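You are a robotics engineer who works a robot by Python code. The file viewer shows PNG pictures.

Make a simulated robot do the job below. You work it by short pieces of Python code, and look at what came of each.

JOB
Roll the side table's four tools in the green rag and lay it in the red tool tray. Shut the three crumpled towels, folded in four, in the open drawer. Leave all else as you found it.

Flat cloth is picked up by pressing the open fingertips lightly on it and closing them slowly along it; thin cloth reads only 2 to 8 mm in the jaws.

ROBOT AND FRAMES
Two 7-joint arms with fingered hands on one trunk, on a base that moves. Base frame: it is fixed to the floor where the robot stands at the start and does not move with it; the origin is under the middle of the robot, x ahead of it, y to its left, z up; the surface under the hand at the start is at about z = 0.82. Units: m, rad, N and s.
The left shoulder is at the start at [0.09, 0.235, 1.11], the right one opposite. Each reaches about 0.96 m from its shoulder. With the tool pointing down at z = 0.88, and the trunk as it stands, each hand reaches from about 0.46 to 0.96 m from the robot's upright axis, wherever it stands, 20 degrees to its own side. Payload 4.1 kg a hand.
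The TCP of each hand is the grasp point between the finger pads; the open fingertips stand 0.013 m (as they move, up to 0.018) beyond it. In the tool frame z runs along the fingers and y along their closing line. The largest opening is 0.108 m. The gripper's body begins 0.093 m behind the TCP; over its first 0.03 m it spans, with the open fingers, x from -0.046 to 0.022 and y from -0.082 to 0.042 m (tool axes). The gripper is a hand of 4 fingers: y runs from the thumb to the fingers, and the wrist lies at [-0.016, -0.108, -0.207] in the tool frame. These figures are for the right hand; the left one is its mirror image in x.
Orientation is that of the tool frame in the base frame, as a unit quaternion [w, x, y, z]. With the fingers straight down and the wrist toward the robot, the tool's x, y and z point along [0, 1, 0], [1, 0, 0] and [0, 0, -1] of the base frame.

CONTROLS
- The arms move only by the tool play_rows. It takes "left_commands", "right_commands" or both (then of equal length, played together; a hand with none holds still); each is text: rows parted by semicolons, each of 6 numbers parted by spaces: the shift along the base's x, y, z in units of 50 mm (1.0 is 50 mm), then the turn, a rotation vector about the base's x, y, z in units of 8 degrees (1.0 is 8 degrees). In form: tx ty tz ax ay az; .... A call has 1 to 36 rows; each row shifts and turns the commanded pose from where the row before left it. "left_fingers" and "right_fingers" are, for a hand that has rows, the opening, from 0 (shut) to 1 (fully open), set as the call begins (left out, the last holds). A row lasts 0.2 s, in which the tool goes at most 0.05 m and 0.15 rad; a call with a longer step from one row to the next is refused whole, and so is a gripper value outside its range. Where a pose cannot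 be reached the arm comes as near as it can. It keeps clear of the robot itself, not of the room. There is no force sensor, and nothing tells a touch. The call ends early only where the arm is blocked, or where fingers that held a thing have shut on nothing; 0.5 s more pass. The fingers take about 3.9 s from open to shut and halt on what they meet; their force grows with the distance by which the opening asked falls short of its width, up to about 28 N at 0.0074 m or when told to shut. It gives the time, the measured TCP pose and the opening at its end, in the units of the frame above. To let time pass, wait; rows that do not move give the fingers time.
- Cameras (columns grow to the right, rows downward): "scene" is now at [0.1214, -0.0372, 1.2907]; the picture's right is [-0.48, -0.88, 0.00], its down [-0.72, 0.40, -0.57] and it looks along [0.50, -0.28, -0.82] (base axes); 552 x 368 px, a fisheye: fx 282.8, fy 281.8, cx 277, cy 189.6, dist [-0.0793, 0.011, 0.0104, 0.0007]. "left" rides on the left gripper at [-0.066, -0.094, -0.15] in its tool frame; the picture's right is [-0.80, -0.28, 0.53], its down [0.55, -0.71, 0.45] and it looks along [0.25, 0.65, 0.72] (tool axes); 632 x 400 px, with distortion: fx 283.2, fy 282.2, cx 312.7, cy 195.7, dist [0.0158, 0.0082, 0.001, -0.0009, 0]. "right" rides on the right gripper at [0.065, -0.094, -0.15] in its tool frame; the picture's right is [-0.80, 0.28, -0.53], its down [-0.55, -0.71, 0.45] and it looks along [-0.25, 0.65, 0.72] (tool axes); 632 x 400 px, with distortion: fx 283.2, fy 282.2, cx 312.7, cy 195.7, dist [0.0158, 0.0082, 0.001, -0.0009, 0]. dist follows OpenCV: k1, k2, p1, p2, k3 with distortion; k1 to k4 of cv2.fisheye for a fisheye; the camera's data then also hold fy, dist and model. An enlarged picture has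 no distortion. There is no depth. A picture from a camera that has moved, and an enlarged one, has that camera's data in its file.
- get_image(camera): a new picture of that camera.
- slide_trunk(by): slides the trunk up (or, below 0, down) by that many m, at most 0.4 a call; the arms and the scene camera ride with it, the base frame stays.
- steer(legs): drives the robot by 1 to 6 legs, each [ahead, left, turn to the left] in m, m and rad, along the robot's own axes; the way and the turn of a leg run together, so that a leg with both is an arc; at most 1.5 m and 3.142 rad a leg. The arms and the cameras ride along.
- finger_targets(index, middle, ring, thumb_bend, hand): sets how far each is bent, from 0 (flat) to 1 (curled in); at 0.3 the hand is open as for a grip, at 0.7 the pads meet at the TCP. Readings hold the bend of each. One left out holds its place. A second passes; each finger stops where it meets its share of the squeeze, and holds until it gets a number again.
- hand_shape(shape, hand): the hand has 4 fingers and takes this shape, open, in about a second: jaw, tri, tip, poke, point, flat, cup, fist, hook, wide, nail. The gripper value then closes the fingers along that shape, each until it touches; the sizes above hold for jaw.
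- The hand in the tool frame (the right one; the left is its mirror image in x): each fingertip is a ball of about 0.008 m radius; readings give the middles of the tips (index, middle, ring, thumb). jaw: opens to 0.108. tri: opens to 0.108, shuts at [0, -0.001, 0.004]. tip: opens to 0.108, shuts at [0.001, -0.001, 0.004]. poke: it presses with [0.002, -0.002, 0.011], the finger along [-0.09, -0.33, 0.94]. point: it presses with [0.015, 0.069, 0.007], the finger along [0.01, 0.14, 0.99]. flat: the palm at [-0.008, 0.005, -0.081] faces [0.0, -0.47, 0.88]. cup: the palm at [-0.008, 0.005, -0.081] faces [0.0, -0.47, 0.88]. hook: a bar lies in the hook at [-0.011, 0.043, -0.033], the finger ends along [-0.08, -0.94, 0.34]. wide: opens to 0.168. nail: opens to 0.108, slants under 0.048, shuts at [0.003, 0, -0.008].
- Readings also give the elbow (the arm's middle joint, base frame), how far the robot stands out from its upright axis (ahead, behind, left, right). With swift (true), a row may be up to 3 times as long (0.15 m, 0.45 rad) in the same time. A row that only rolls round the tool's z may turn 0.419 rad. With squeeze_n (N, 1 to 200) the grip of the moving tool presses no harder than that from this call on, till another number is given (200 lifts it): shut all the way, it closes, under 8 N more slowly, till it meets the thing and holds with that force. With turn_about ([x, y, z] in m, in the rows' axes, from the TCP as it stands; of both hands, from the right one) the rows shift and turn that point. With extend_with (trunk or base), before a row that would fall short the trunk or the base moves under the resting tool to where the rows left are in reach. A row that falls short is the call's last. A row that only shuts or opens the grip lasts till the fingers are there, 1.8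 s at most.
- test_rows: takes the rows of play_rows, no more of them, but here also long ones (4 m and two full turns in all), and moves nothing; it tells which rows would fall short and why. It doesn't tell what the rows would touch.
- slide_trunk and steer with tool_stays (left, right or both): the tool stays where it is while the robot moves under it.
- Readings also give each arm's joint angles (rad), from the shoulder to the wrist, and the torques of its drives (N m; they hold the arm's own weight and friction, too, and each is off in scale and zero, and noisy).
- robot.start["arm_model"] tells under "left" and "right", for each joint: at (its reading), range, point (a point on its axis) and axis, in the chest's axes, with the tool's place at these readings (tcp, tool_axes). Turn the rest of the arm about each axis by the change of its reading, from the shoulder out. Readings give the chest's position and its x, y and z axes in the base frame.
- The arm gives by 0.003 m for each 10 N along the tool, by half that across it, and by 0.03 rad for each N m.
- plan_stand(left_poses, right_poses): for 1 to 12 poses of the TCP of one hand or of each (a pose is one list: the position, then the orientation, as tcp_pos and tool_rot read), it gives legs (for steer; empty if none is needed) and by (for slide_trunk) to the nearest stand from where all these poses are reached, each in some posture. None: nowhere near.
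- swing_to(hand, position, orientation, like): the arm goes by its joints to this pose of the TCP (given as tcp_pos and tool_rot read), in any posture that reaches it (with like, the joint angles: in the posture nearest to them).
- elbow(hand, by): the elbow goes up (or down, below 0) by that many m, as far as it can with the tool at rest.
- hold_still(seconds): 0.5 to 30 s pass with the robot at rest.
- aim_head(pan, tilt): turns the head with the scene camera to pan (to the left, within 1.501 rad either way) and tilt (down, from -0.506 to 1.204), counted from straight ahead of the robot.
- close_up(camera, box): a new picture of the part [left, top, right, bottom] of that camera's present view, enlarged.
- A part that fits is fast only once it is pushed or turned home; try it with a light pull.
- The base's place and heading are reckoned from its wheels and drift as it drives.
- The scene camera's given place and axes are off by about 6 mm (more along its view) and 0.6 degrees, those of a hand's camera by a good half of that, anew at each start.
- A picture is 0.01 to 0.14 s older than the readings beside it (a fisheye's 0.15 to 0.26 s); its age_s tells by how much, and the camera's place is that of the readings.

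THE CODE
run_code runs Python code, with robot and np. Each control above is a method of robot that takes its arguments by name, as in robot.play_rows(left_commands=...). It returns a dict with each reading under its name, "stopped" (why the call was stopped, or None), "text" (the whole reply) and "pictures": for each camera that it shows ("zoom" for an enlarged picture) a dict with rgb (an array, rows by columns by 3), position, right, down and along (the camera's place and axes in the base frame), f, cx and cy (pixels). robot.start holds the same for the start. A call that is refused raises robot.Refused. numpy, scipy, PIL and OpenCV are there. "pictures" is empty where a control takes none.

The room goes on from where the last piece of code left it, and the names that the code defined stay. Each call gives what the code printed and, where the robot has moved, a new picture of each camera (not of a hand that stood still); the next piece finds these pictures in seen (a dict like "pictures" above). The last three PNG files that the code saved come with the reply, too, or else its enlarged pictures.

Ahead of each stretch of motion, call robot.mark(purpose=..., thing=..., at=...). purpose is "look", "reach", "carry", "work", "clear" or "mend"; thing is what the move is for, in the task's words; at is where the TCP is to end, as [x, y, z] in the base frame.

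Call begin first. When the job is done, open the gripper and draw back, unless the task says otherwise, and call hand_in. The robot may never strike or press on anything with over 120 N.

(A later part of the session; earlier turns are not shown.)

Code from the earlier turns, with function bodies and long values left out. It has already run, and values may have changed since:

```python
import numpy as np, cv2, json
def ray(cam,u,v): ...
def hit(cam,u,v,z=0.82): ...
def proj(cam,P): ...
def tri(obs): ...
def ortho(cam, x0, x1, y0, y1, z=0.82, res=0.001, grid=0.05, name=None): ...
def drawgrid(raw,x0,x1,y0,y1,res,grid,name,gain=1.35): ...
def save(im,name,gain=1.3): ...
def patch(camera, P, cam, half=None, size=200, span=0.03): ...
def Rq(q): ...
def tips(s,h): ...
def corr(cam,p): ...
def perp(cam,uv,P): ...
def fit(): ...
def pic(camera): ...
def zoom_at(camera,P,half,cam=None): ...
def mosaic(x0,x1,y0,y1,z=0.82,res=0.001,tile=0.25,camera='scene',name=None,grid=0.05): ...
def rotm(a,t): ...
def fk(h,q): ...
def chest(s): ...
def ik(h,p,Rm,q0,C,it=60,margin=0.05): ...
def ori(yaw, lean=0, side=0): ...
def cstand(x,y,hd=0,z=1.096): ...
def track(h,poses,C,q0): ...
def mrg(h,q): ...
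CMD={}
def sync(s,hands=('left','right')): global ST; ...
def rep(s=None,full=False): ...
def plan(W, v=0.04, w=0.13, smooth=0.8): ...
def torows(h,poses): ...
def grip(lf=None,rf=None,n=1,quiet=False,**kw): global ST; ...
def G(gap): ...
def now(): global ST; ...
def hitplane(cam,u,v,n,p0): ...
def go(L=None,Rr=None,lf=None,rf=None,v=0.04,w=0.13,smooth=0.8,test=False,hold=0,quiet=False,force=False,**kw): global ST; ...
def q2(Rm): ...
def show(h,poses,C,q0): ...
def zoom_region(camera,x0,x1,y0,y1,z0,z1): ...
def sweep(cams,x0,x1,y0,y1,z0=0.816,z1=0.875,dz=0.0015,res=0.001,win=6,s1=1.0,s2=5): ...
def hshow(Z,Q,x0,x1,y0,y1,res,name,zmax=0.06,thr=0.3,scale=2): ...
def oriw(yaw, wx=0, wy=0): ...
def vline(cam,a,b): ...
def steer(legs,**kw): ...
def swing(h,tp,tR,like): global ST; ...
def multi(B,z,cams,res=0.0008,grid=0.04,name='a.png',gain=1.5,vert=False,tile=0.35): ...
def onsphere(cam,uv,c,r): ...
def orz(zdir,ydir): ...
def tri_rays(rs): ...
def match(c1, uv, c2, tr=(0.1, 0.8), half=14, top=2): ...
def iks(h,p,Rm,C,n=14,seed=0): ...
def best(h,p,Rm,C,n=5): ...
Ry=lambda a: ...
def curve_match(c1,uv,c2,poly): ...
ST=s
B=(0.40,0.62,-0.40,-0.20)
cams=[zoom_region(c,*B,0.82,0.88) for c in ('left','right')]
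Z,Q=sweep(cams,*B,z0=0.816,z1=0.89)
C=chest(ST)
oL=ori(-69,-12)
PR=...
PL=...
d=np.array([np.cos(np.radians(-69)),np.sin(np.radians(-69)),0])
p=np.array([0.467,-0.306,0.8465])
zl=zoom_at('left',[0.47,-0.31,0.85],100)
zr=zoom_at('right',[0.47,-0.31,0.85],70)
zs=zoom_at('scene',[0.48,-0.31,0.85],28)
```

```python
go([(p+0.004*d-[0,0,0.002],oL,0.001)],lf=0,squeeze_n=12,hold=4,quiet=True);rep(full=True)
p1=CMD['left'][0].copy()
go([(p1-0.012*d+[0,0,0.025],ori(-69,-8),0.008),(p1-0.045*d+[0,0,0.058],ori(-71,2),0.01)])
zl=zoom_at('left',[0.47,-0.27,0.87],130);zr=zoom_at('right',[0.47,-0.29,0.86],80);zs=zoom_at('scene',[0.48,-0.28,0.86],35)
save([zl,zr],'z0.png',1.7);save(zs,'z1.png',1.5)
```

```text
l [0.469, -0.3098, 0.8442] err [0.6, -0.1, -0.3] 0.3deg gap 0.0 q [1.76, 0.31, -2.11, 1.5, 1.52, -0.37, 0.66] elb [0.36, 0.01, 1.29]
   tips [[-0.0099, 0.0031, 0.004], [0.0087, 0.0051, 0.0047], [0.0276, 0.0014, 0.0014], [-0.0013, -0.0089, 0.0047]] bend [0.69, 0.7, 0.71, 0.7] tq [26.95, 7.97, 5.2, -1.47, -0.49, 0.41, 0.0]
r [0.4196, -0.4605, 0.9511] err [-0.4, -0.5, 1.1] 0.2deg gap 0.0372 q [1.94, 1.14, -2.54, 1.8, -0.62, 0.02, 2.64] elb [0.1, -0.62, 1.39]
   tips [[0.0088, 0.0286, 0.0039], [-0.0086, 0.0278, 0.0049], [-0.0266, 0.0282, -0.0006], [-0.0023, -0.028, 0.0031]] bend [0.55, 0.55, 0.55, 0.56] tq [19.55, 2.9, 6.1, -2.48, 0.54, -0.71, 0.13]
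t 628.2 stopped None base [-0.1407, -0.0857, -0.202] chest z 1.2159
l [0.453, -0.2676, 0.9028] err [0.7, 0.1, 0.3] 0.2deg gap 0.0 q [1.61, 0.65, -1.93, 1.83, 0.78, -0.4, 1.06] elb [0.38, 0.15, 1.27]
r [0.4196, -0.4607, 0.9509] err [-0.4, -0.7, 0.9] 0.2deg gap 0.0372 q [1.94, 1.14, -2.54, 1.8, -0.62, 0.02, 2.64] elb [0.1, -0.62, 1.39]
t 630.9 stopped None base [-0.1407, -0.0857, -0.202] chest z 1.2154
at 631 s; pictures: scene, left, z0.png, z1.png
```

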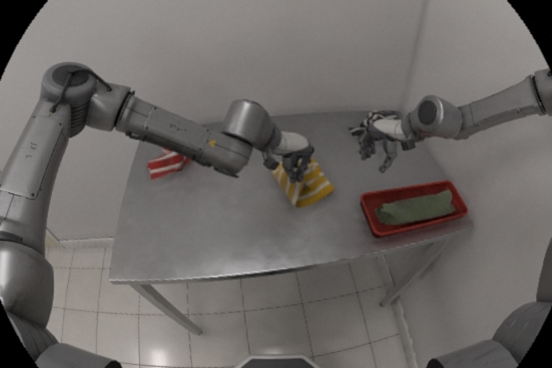

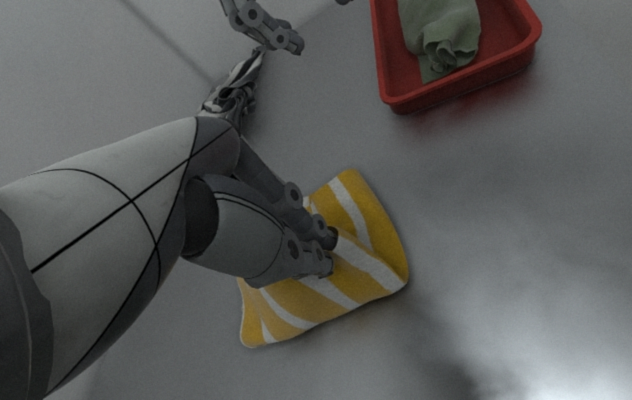

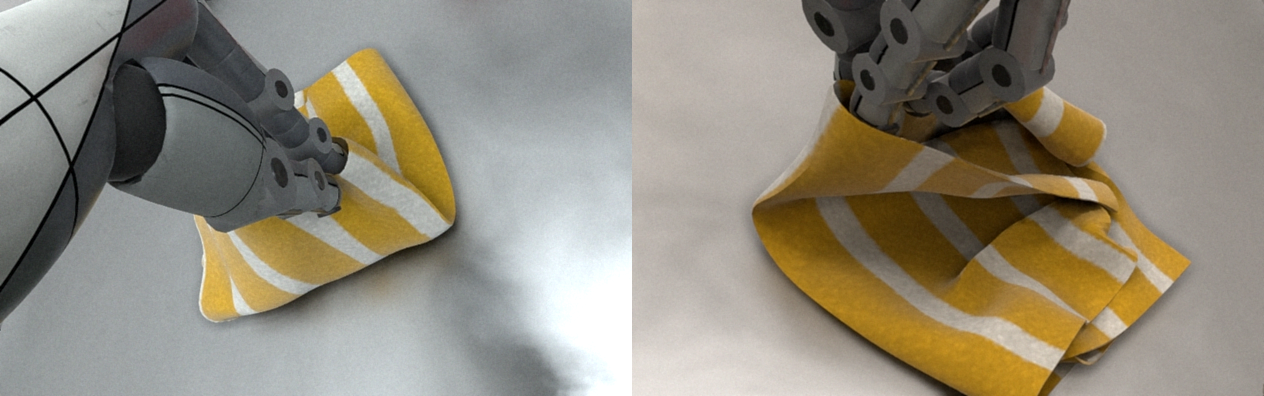

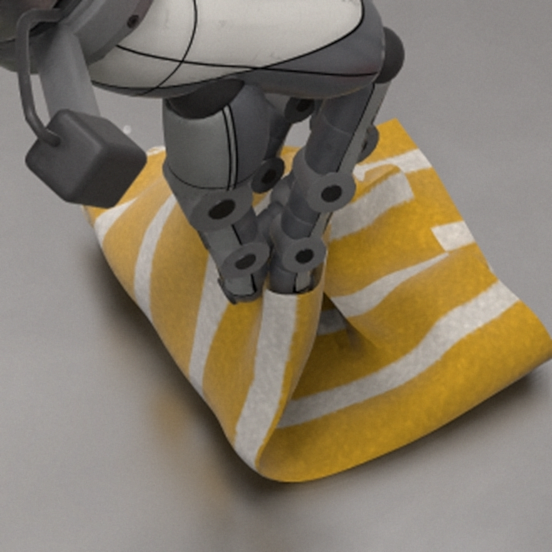

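```python
PL=[([0.435,-0.225,0.905],ori(-73,15),0.01),([0.42,-0.185,0.885],ori(-75,28),0.01),([0.413,-0.165,0.858],ori(-76,38),0.008)]
go(PL)
zl=zoom_at('left',[0.49,-0.26,0.85],130);zr=zoom_at('right',[0.49,-0.27,0.85],95);zs=zoom_at('scene',[0.49,-0.27,0.85],40)
save([zl,zr],'z0.png',1.7);save(zs,'z1.png',1.5)
```

```text
l [0.4135, -0.1653, 0.8579] err [0.5, -0.3, -0.1] 0.2deg gap 0.0 q [0.59, 0.89, -1.19, 1.87, -0.03, 0.02, 0.92] elb [0.23, 0.34, 1.01]
r [0.4198, -0.4598, 0.9512] err [-0.2, 0.2, 1.2] 0.2deg gap 0.0372 q [1.94, 1.14, -2.54, 1.8, -0.62, 0.02, 2.64] elb [0.1, -0.62, 1.39]
t 639.2 stopped None base [-0.1407, -0.0857, -0.202] chest z 1.2154
at 639 s; pictures: scene, left, z0.png, z1.png
```

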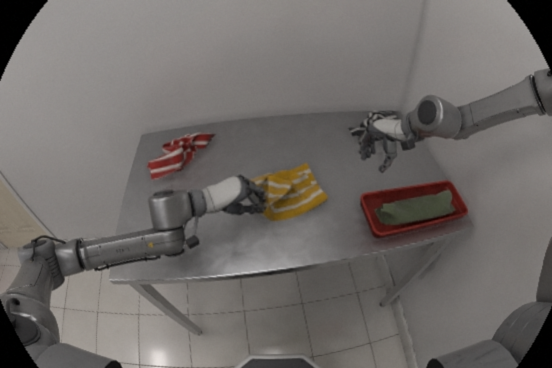

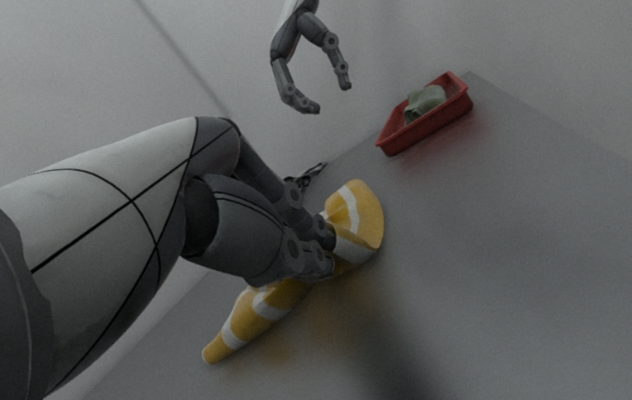

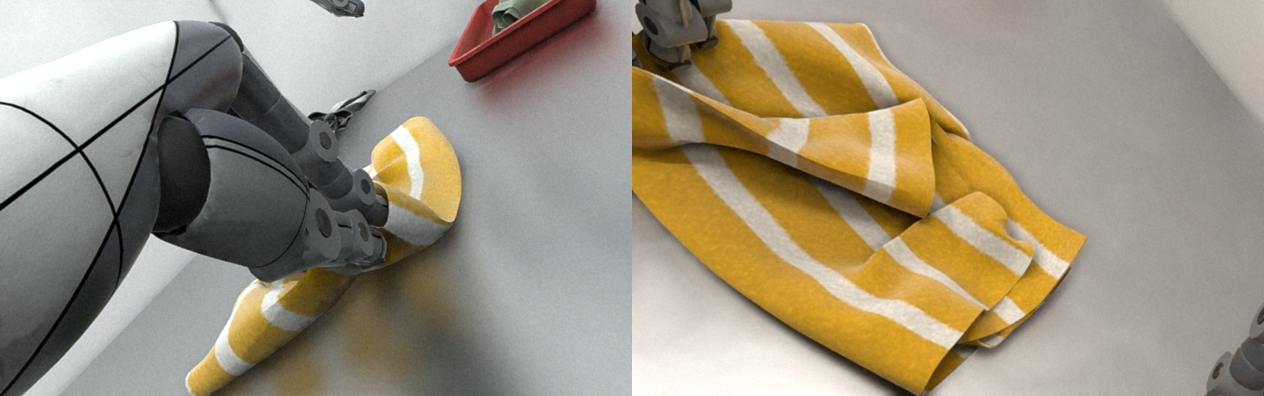

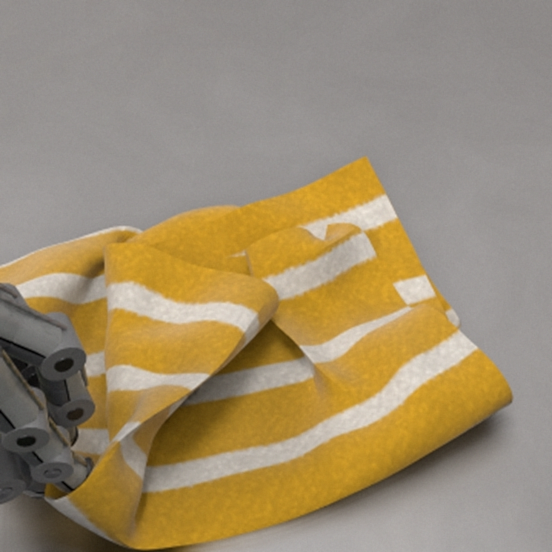

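```python
multi((0.38,0.64,-0.42,-0.12),0.835,['scene','right'],res=0.0005,grid=0.02,name='a.png',gain=1.6)
print(tri([(zr,928-632,392),(zs,511,400)]),tri([(zr,1087-632,238),(zs,367,156)]),tri([(zr,1032-632,262),(zs,374,253)]),tri([(zr,927-632,215),(zs,277,305)]))
```

```text
(array([ 0.42269419, -0.35008582,  0.83269547]), [0.001, 0.001]) (array([ 0.53962786, -0.32383503,  0.85932661]), [0.0008, 0.0008]) (array([ 0.50710738, -0.31758911,  0.84133466]), [0.0038, 0.0038]) (array([ 0.48089131, -0.27024985,  0.84212202]), [0.001, 0.001])
at 643 s; pictures: a.png
```

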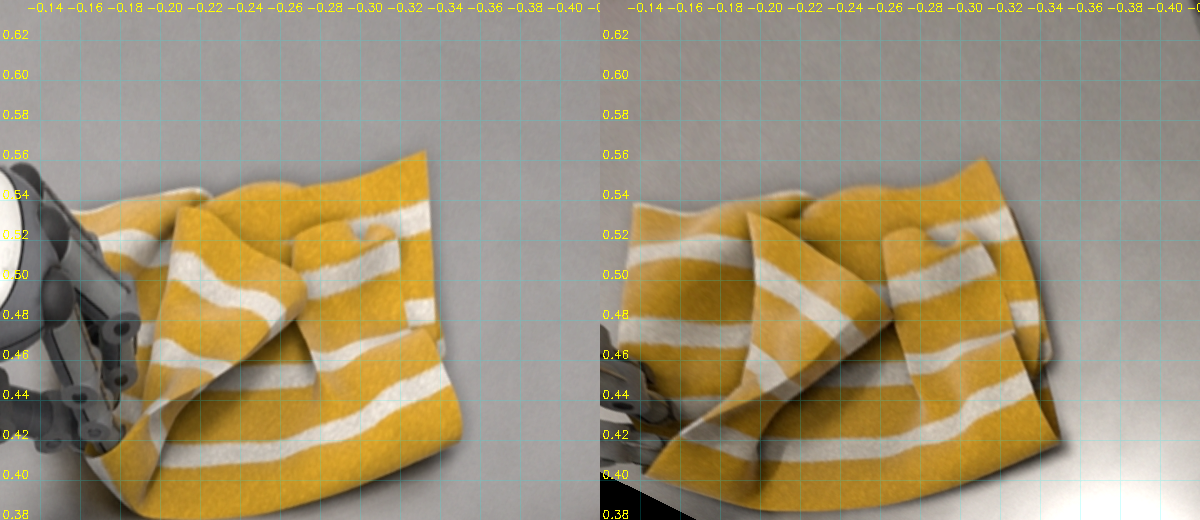

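```python
robot.mark(purpose='mend',thing='yellow towel',at=[0.423,-0.317,0.836])
oR=ori(22,6)
PR=[([0.421,-0.33,0.89],oR,0.025),([0.423,-0.317,0.86],oR,0.012),([0.423,-0.317,0.835],oR,0.007)]
C=chest(ST);show('right',PR,C,ST['right_joint angles'])
go(None,PR,quiet=True);rep(full=True)
zr=zoom_at('right',[0.43,-0.31,0.835],120);zs=zoom_at('scene',[0.44,-0.29,0.85],35)
save([zr,zs],'z0.png',1.6)
```

```text
r [ 0.42 -0.33  0.89] err 0.000 [ 1.71  0.94 -2.36  1.98 -0.16 -0.45  2.19] elb [ 0.17 -0.59  1.32]
r [ 0.42 -0.32  0.86] err 0.000 [ 1.62  0.9  -2.3   1.95 -0.14 -0.5   2.14] elb [ 0.18 -0.59  1.29]
r [ 0.42 -0.32  0.84] err 0.000 [ 1.53  0.89 -2.25  1.91 -0.14 -0.51  2.1 ] elb [ 0.18 -0.59  1.26]
l [0.4132, -0.1652, 0.8581] err [0.2, -0.2, 0.1] 0.2deg gap 0.0 q [0.59, 0.89, -1.19, 1.88, -0.03, 0.02, 0.92] elb [0.23, 0.34, 1.01]
   tips [[-0.0105, 0.0019, 0.0039], [0.0098, 0.0052, 0.0036], [0.0265, 0.0009, -0.0003], [-0.0013, -0.0089, 0.0047]] bend [0.69, 0.71, 0.72, 0.7] tq [18.28, 7.28, 7.01, 7.32, -0.25, 0.7, 0.03]
r [0.4223, -0.3176, 0.8369] err [-0.7, -0.6, 1.9] 0.2deg gap 0.0384 q [1.56, 0.9, -2.28, 1.92, -0.17, -0.52, 2.14] elb [0.18, -0.59, 1.27]
   tips [[0.0088, 0.0286, 0.0039], [-0.0095, 0.0274, 0.0052], [-0.0266, 0.0282, -0.0006], [-0.0023, -0.028, 0.0031]] bend [0.55, 0.55, 0.55, 0.56] tq [18.46, 7.78, 5.97, -0.01, -0.34, -0.36, 0.08]
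t 647.5 stopped None base [-0.1407, -0.0857, -0.202] chest z 1.2146
at 648 s; pictures: scene, right, z0.png
```

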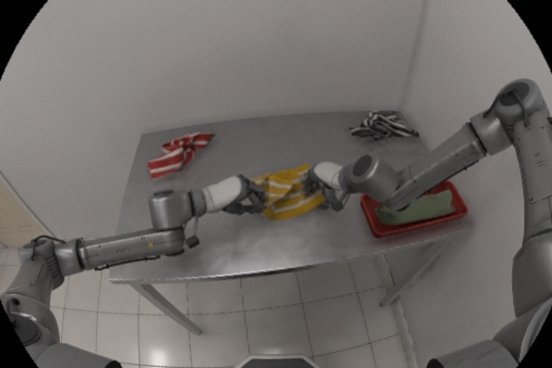

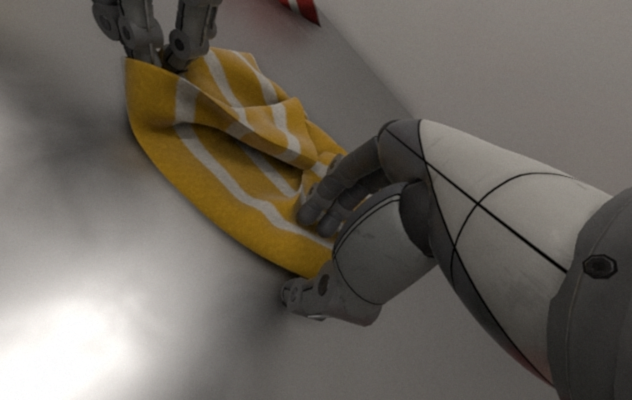

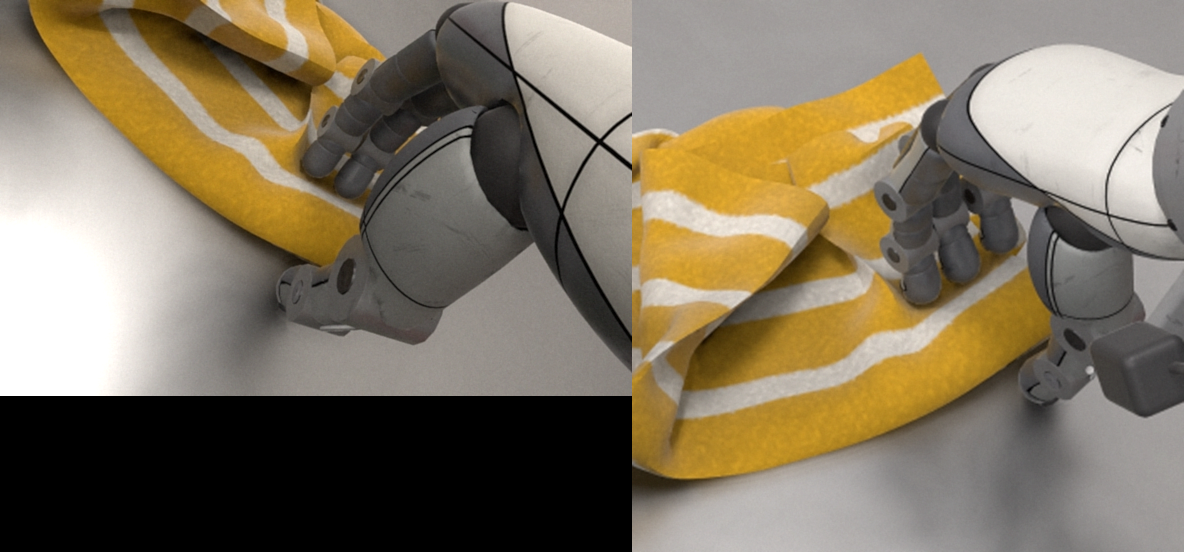

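```python
go(None,[([0.427,-0.3155,0.8345],ori(22,4),0.001)],rf=0,squeeze_n=15,hold=5,quiet=True);rep(full=True)
PL=[([0.42,-0.165,0.885],ori(-74,34),0.01),([0.45,-0.165,0.96],ori(-66,28),0.016),([0.47,-0.165,1.03],ori(-60,26),0.016)]
PR=[([0.43,-0.318,0.87],ori(20,6),0.01),([0.455,-0.325,0.955],ori(16,12),0.016),([0.47,-0.327,1.025],ori(14,15),0.016)]
go(PL,PR)
zl=zoom_at('left',[0.48,-0.25,0.96],130);zr=zoom_at('right',[0.48,-0.25,0.96],150);zs=zoom_at('scene',[0.48,-0.25,0.96],48)
save([zl,zr],'z0.png',1.7);save(zs,'z1.png',1.5)
```

```text
l [0.4132, -0.1651, 0.8582] err [0.2, -0.1, 0.2] 0.2deg gap 0.0 q [0.59, 0.89, -1.19, 1.88, -0.03, 0.02, 0.92] elb [0.23, 0.34, 1.01]
   tips [[-0.0105, 0.0019, 0.0039], [0.0091, 0.0049, 0.0046], [0.0265, 0.0009, -0.0003], [-0.0013, -0.0089, 0.0047]] bend [0.69, 0.71, 0.72, 0.7] tq [18.56, 7.57, 7.09, 7.6, -0.3, 0.65, 0.06]
r [0.4261, -0.3158, 0.8378] err [-0.9, -0.3, 3.3] 0.4deg gap 0.0 q [1.59, 0.87, -2.3, 1.91, -0.12, -0.49, 2.12] elb [0.19, -0.58, 1.28]
   tips [[0.0071, 0.0039, 0.0049], [-0.0103, 0.0053, 0.0039], [-0.0272, 0.0003, -0.0003], [-0.0001, -0.0126, 0.003]] bend [0.7, 0.71, 0.72, 0.67] tq [18.22, 6.76, 4.1, -0.45, -0.03, -0.3, -0.01]
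t 654.3 stopped None base [-0.1407, -0.0857, -0.202] chest z 1.2146
l [0.4707, -0.1653, 1.0305] err [0.7, -0.3, 0.5] 0.4deg gap 0.0 q [1.18, 1.09, -1.4, 2.17, 0.31, -0.52, 1.21] elb [0.31, 0.34, 1.2]
r [0.4696, -0.3281, 1.0263] err [-0.4, -1.1, 1.3] 0.3deg gap 0.0 q [1.87, 1.08, -2.22, 2.11, 0.16, -0.57, 2.0] elb [0.13, -0.6, 1.38]
t 658.0 stopped None base [-0.1407, -0.0857, -0.202] chest z 1.2145
at 658 s; pictures: scene, right, left, z0.png, z1.png
```

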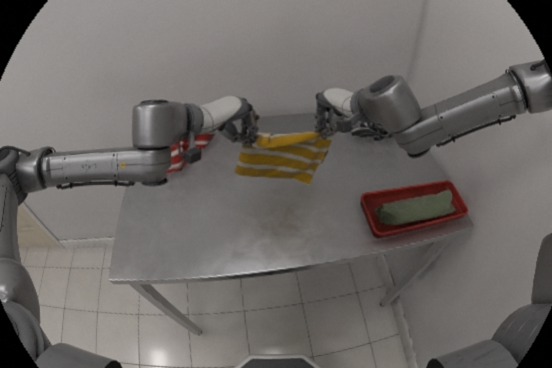

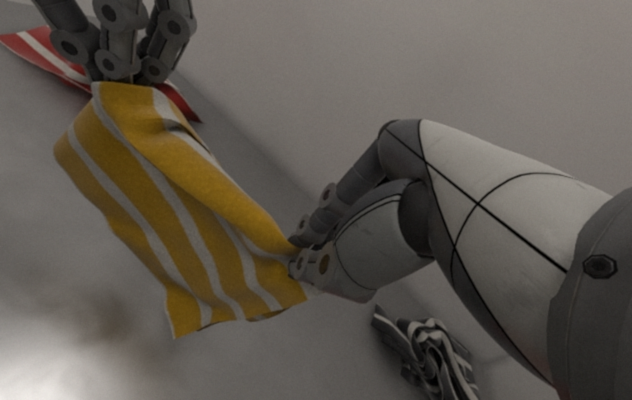

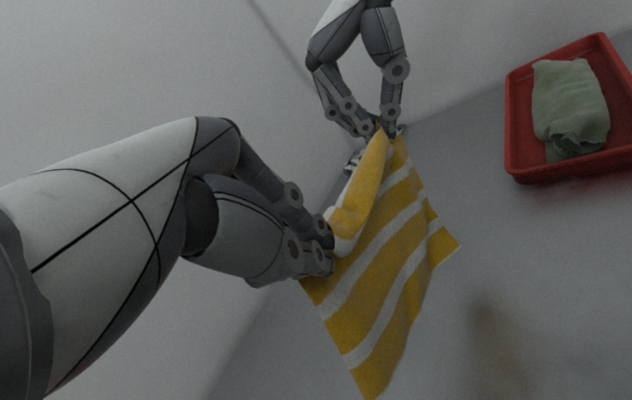

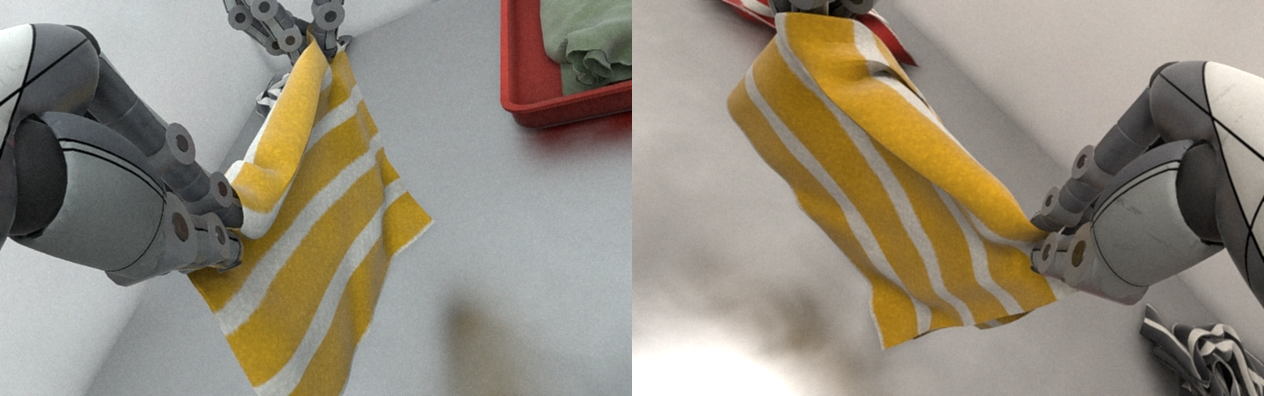

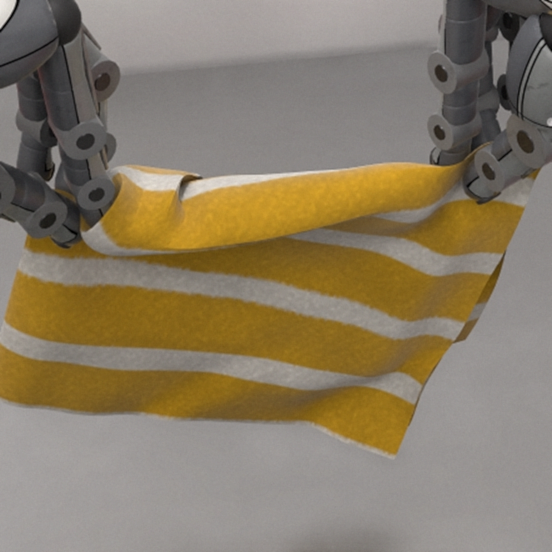

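```python
robot.mark(purpose='mend',thing='yellow towel',at=[0.42,-0.245,0.86])
W=[(0.53,1.0,0.016),(0.535,0.955,0.01),(0.49,0.915,0.011),(0.44,0.875,0.011),(0.42,0.86,0.008)]
PL=[([x-0.005,-0.160,z+0.004],ori(-62-3*i,26+2*i),v) for i,(x,z,v) in enumerate(W)]
PR=[([x,-0.329,z],ori(14,15+5*i),v) for i,(x,z,v) in enumerate(W)]
go(PL,PR)
zl=zoom_at('left',[0.48,-0.25,0.85],130);zr=zoom_at('right',[0.48,-0.25,0.85],150);zs=zoom_at('scene',[0.48,-0.25,0.85],42)
save([zl,zr],'z0.png',1.7);save(zs,'z1.png',1.5)
```

```text
l [0.4157, -0.1607, 0.8639] err [0.7, -0.7, -0.1] 0.3deg gap 0.0 q [0.65, 0.92, -1.24, 1.94, 0.02, -0.1, 0.92] elb [0.24, 0.35, 1.03]
r [0.4193, -0.3298, 0.8612] err [-0.7, -0.8, 1.2] 0.1deg gap 0.0 q [1.1, 1.02, -1.92, 1.96, -0.74, -0.92, 2.26] elb [0.1, -0.65, 1.16]
t 663.7 stopped None base [-0.1407, -0.0857, -0.202] chest z 1.2163
at 664 s; pictures: scene, right, left, z0.png, z1.png
```

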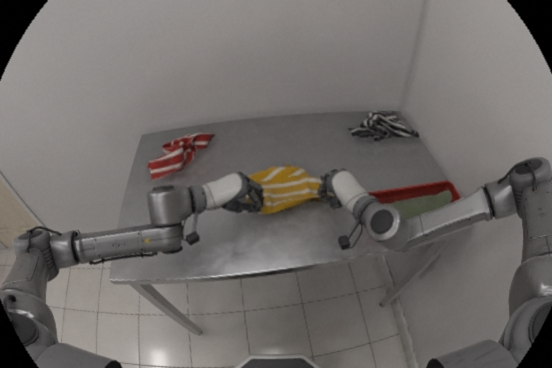

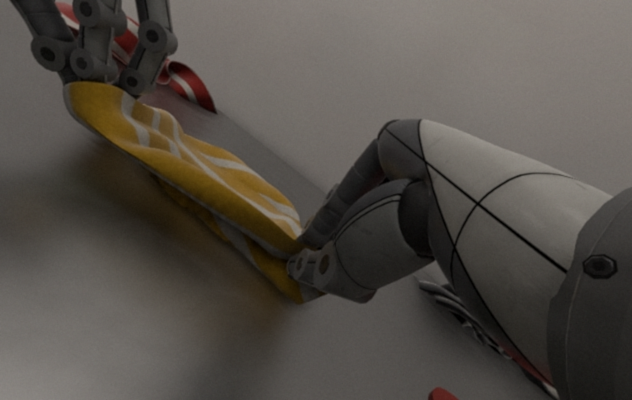

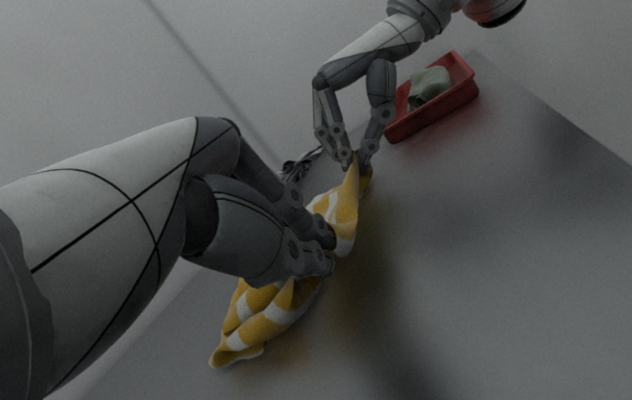

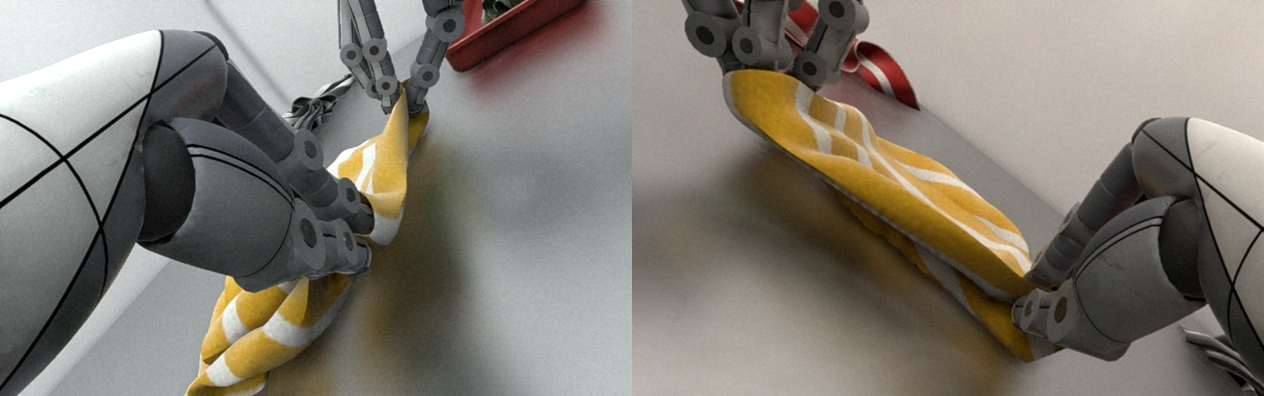

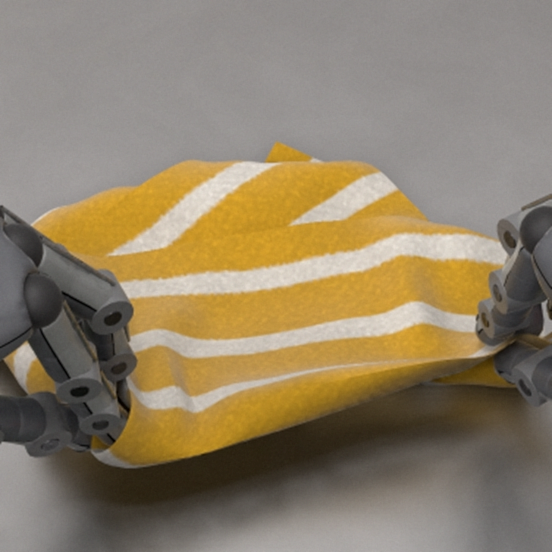

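```python
PL=[([0.47,-0.160,0.95],ori(-66,28),0.016),([0.56,-0.158,1.01],ori(-60,24),0.018)]
PR=[([0.475,-0.329,0.955],ori(14,20),0.016),([0.565,-0.329,1.02],ori(14,15),0.018)]
go(PL,PR)
zl=zoom_at('left',[0.57,-0.25,0.95],130);zr=zoom_at('right',[0.57,-0.25,0.95],150);zs=zoom_at('scene',[0.57,-0.25,0.95],42)
save([zl,zr],'z0.png',1.7);save(zs,'z1.png',1.5)
```

```text
l [0.5601, -0.1585, 1.0097] err [0.1, -0.5, -0.3] 0.2deg gap 0.0 q [1.29, 1.04, -1.52, 1.88, 0.5, -0.3, 1.07] elb [0.33, 0.31, 1.22]
r [0.5649, -0.3294, 1.0202] err [-0.1, -0.4, 0.2] 0.2deg gap 0.0 q [1.81, 0.93, -2.15, 1.8, 0.3, -0.42, 1.9] elb [0.18, -0.57, 1.36]
t 667.3 stopped None base [-0.1407, -0.0857, -0.202] chest z 1.2142
at 667 s; pictures: scene, right, left, z0.png, z1.png
```

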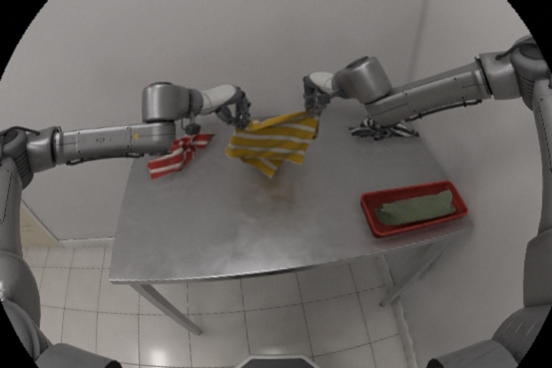

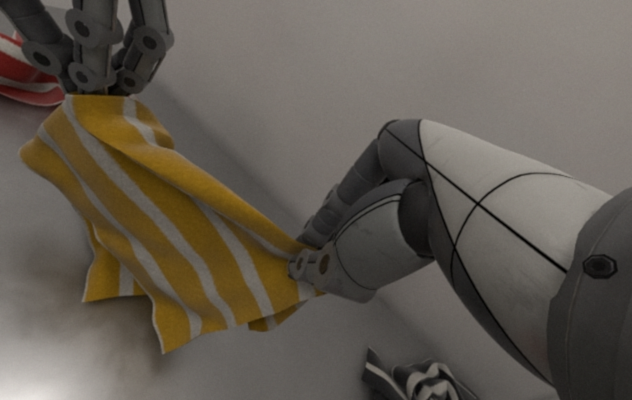

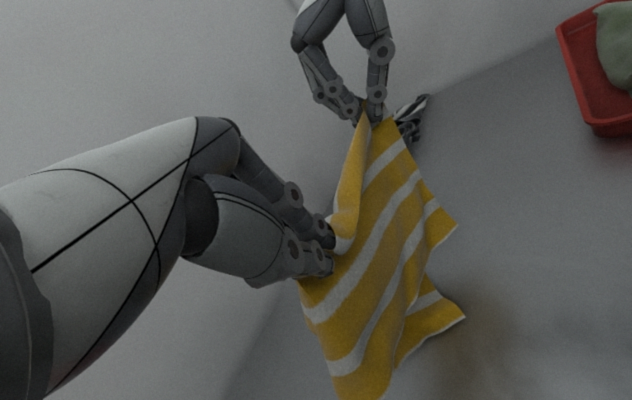

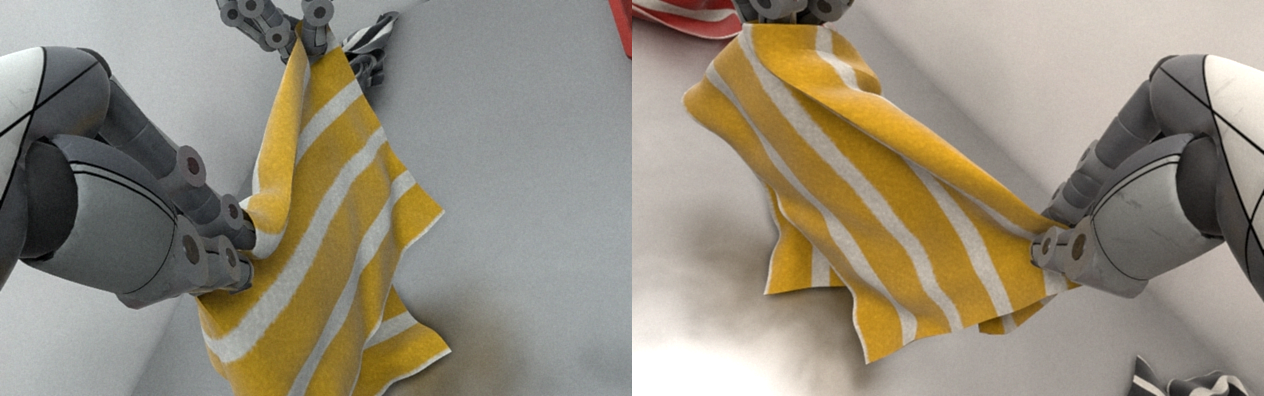

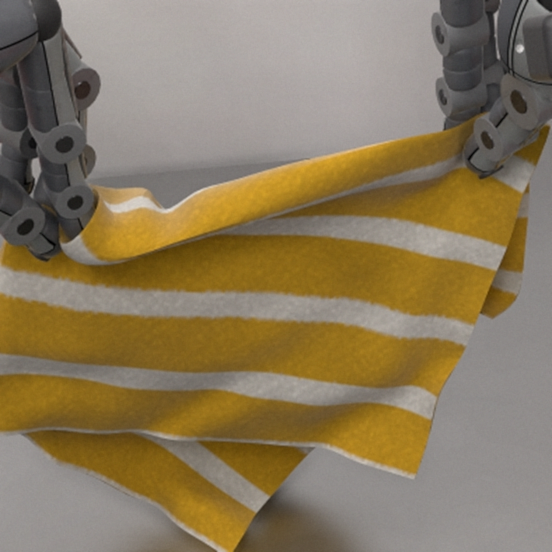

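```python
robot.mark(purpose='mend',thing='yellow towel',at=[0.47,-0.28,1.27])
grip(G(0.03),None,quiet=True)
PL=[([0.54,-0.10,1.05],ori(-55,24),0.025),([0.45,0.0,1.08],ori(-40,24),0.025)]
PR=[([0.55,-0.325,1.08],ori(14,18),0.025),([0.47,-0.29,1.28],ori(14,28),0.025)]
go(PL,PR)
robot.hold_still(seconds=1.0)
zl=zoom_at('left',[0.47,-0.29,1.05],170);zs=zoom_at('scene',[0.47,-0.29,1.07],95)
save([zl,zs],'z0.png',1.6)
```

```text
l [0.4502, -0.0003, 1.08] err [0.2, -0.3, 0.0] 0.3deg gap 0.03 q [1.1, 1.54, -1.34, 2.46, 0.28, -0.66, 1.41] elb [0.2, 0.45, 1.27]
r [0.4697, -0.2902, 1.2814] err [-0.3, -0.2, 1.4] 0.3deg gap 0.0 q [2.34, 1.2, -2.16, 2.2, 0.59, -0.55, 1.8] elb [0.04, -0.58, 1.5]
t 672.4 stopped None base [-0.1407, -0.0857, -0.202] chest z 1.2153
at 673 s; pictures: scene, right, left, z0.png
```

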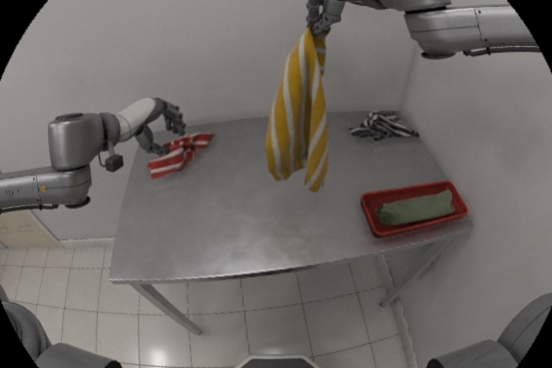

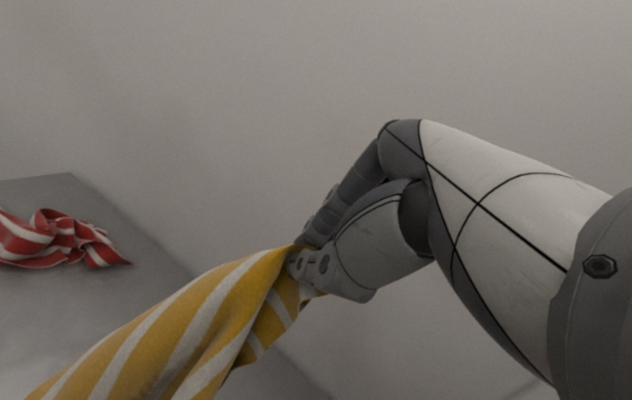

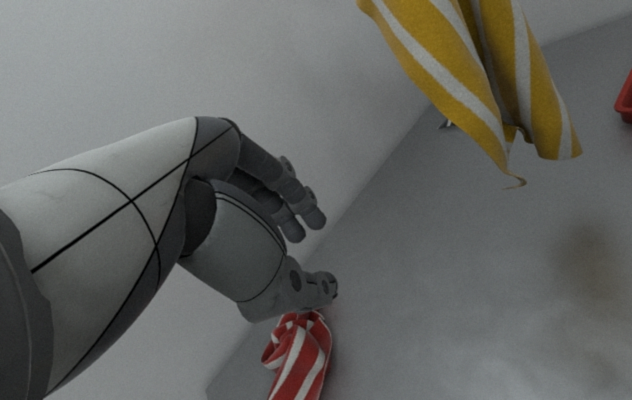

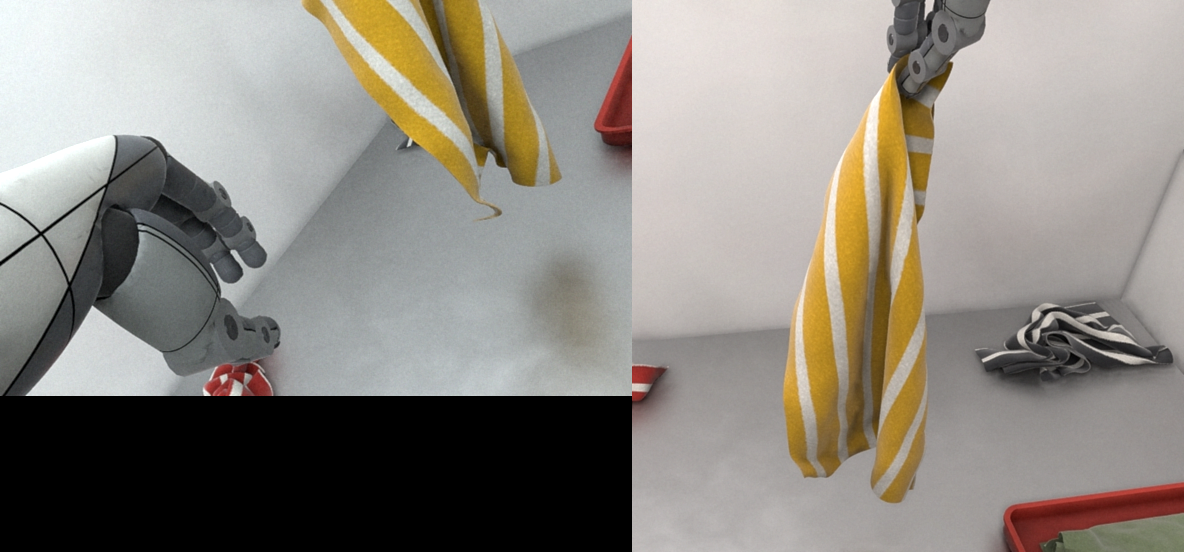

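```python
robot.mark(purpose='mend',thing='yellow towel',at=[0.36,-0.29,0.87])
PR=[([0.69,-0.27,1.27],ori(10,28),0.025),([0.70,-0.27,1.24],ori(10,28),0.012),([0.66,-0.27,1.19],ori(10,26),0.014),([0.56,-0.28,1.10],ori(10,24),0.022),([0.44,-0.29,0.98],ori(10,22),0.022),([0.36,-0.29,0.88],ori(10,20),0.02)]
C=chest(ST);show('right',PR,C,ST['right_joint angles'])
go(None,PR)
zl=zoom_at('left',[0.58,-0.27,0.83],130);zs=zoom_at('scene',[0.56,-0.27,0.83],55)
save([zl,zs],'z0.png',1.6)
```

```text
r [ 0.69 -0.27  1.27] err 0.000 [ 2.11  0.71 -2.12  1.4   0.97 -0.33  1.53] elb [ 0.19 -0.46  1.45]
r [ 0.7  -0.27  1.24] err 0.000 [ 2.03  0.7  -2.05  1.37  0.88 -0.35  1.54] elb [ 0.21 -0.47  1.42]
r [ 0.66 -0.27  1.19] err 0.000 [ 1.94  0.79 -1.97  1.56  0.69 -0.48  1.65] elb [ 0.2  -0.51  1.4 ]
r [ 0.56 -0.28  1.1 ] err 0.000 [ 1.75  0.95 -1.88  1.93  0.37 -0.72  1.8 ] elb [ 0.17 -0.58  1.35]
r [ 0.44 -0.29  0.98] err 0.000 [ 1.45  1.03 -1.88  2.22  0.02 -0.97  1.91] elb [ 0.15 -0.62  1.26]
r [ 0.36 -0.29  0.88] err 0.000 [ 1.18  1.   -1.93  2.27 -0.25 -1.11  1.94] elb [ 0.13 -0.64  1.17]
l [0.4506, -0.0002, 1.0798] err [0.6, -0.2, -0.2] 0.3deg gap 0.03 q [1.12, 1.55, -1.34, 2.47, 0.3, -0.66, 1.41] elb [0.2, 0.45, 1.27]
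r [0.3587, -0.2913, 0.8813] err [-1.3, -1.3, 1.3] 0.1deg gap 0.0 q [1.4, 0.96, -2.16, 2.28, -0.28, -1.14, 2.14] elb [0.16, -0.62, 1.22]
t 683.8 stopped None base [-0.1407, -0.0857, -0.202] chest z 1.2102
at 684 s; pictures: scene, right, z0.png
```

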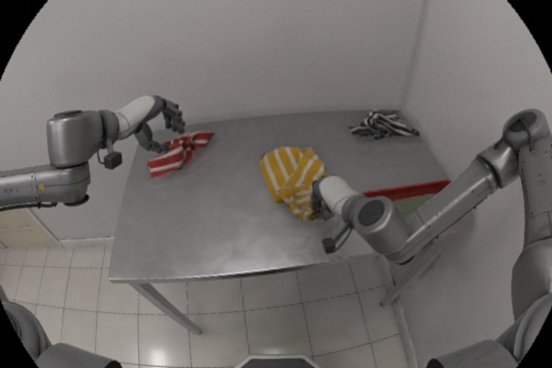

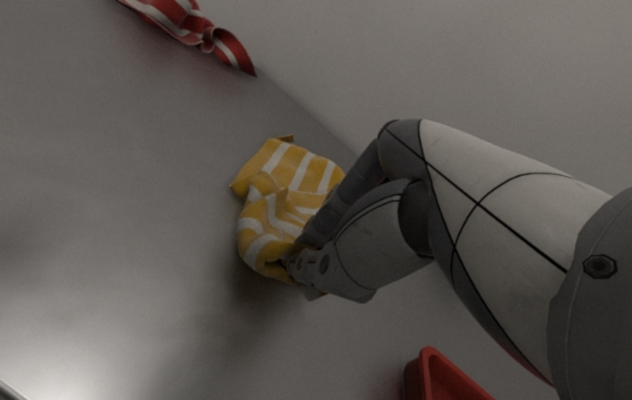

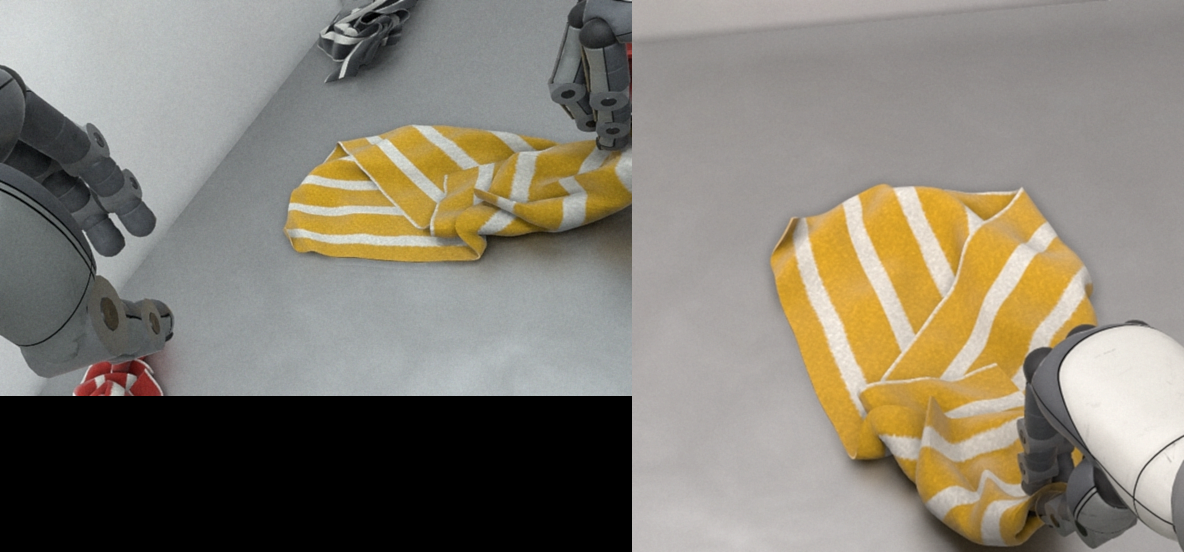

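```python
zl=zoom_at('left',[0.63,-0.27,0.83],60);zs=zoom_at('scene',[0.63,-0.27,0.83],28)
save([zl,zs],'z0.png',1.6)
multi((0.46,0.72,-0.42,-0.13),0.826,['scene','left'],res=0.0005,grid=0.02,name='a.png',gain=1.5)
```

```text
at 684 s; pictures: z0.png, a.png
```

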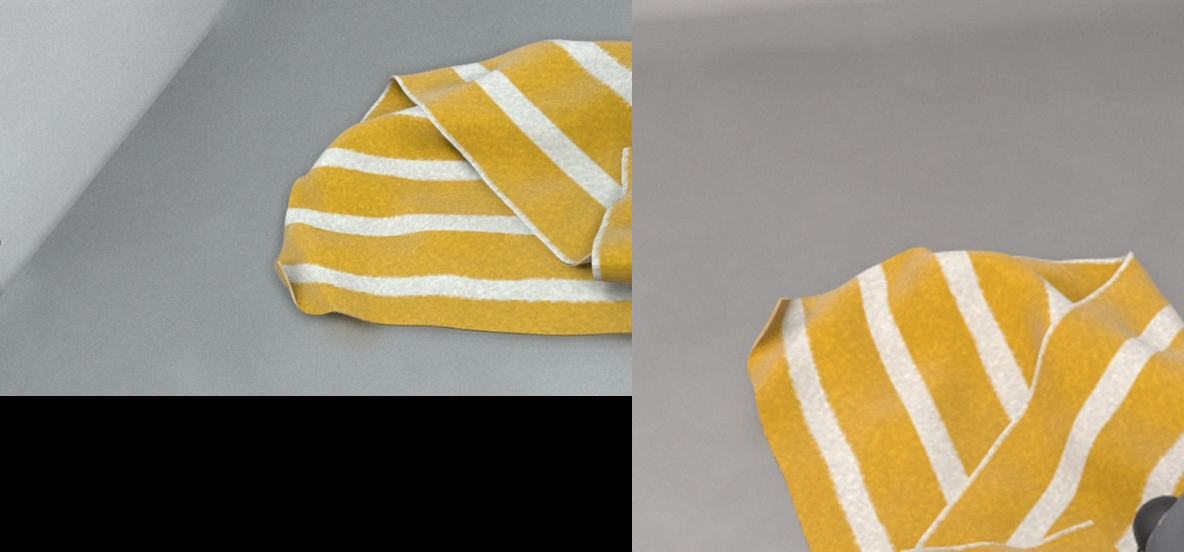

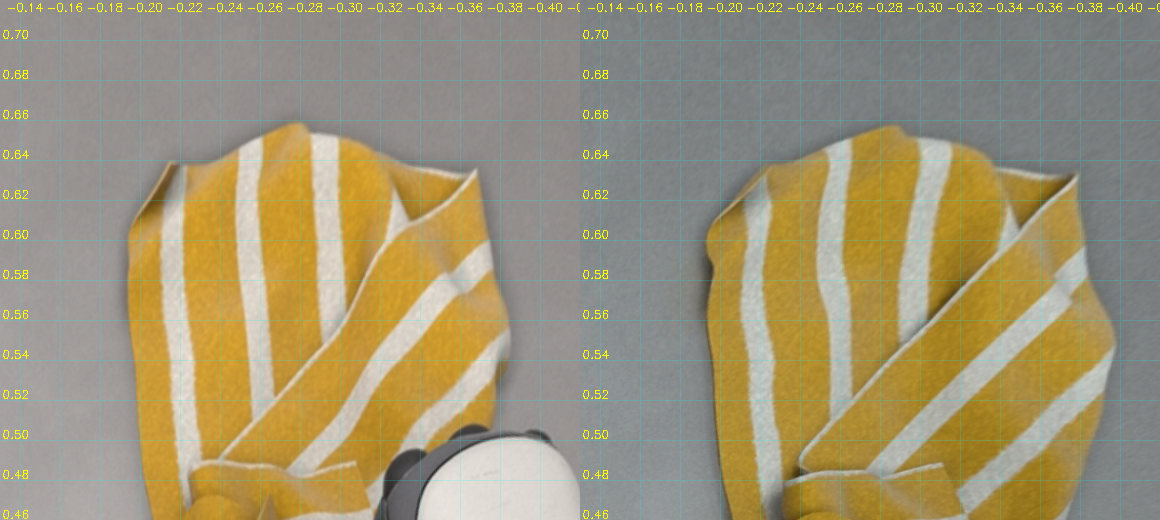

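```python
zl=zoom_at('left',[0.44,-0.27,0.85],60);zs=zoom_at('scene',[0.43,-0.27,0.85],28);zr=zoom_at('right',[0.44,-0.27,0.85],70)
save([zl,zs],'z0.png',1.6);save(zr,'z1.png',1.8)
```

```text
at 684 s; pictures: z0.png, z1.png
```

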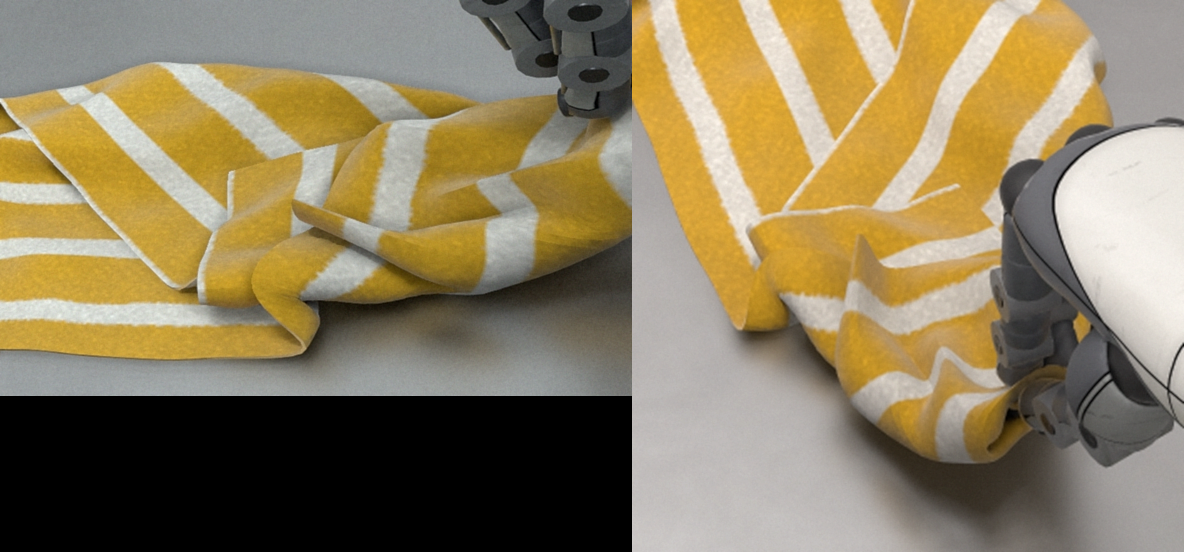

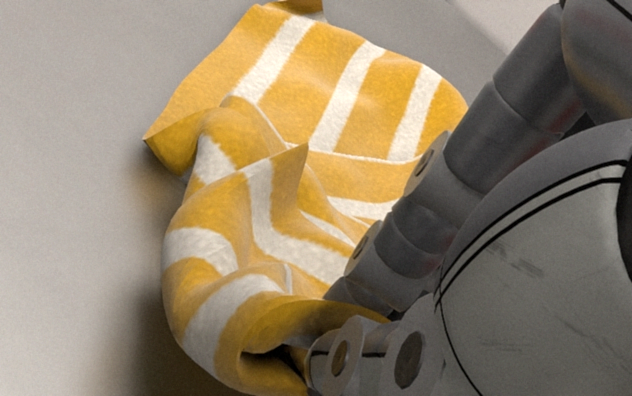

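```python
tip,e=tri([(zl,294,201),(zs,231,234),(zr,308,143)]);print(tip,e)
a,e=tri([(zl,352,220),(zs,220,280),(zr,268,158)]);print('edge1 stripe start',a,e)
a2,e=tri([(zl,384,231),(zs,214,298),(zr,240,171)]);print('edge1 stripe end',a2,e)
print('edge2',curve_match(zs,(250,265),zr,[(308,143),(302,175),(298,200),(305,215)]),curve_match(zs,(240,250),zr,[(308,143),(302,175),(298,200),(305,215)]))
print('stripe low',curve_match(zs,(262,305),zr,[(268,158),(272,200),(272,225),(300,243),(345,258)]))
print('C3',tri([(zl,231,171),(zs,326,186)]))
print('C3 edge',tri([(zl,199,302),(zs,120,228)]))
```

```text
[ 0.44150913 -0.25568873  0.86396662] [0.0002, 0.0007, 0.0006]
edge1 stripe start [ 0.42322404 -0.24819277  0.86154654] [0.0004, 0.0007, 0.0004]
edge1 stripe end [ 0.41477366 -0.24458457  0.85924287] [0.0013, 0.003, 0.0023]
edge2 (array([ 0.435, -0.262,  0.854]), [0.0, 0.0], array([300., 185.])) (array([ 0.449, -0.263,  0.845]), [0.0, 0.0], array([300., 185.]))
stripe low (array([ 0.426, -0.265,  0.84 ]), [0.0001, 0.0001], array([277., 228.]))
C3 (array([ 0.48559245, -0.3066232 ,  0.82957356]), [0.0004, 0.0004])
C3 edge (array([ 0.47356112, -0.22361535,  0.8378138 ]), [0.0008, 0.0008])
at 684 s; pictures: none, as the robot has not moved
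```

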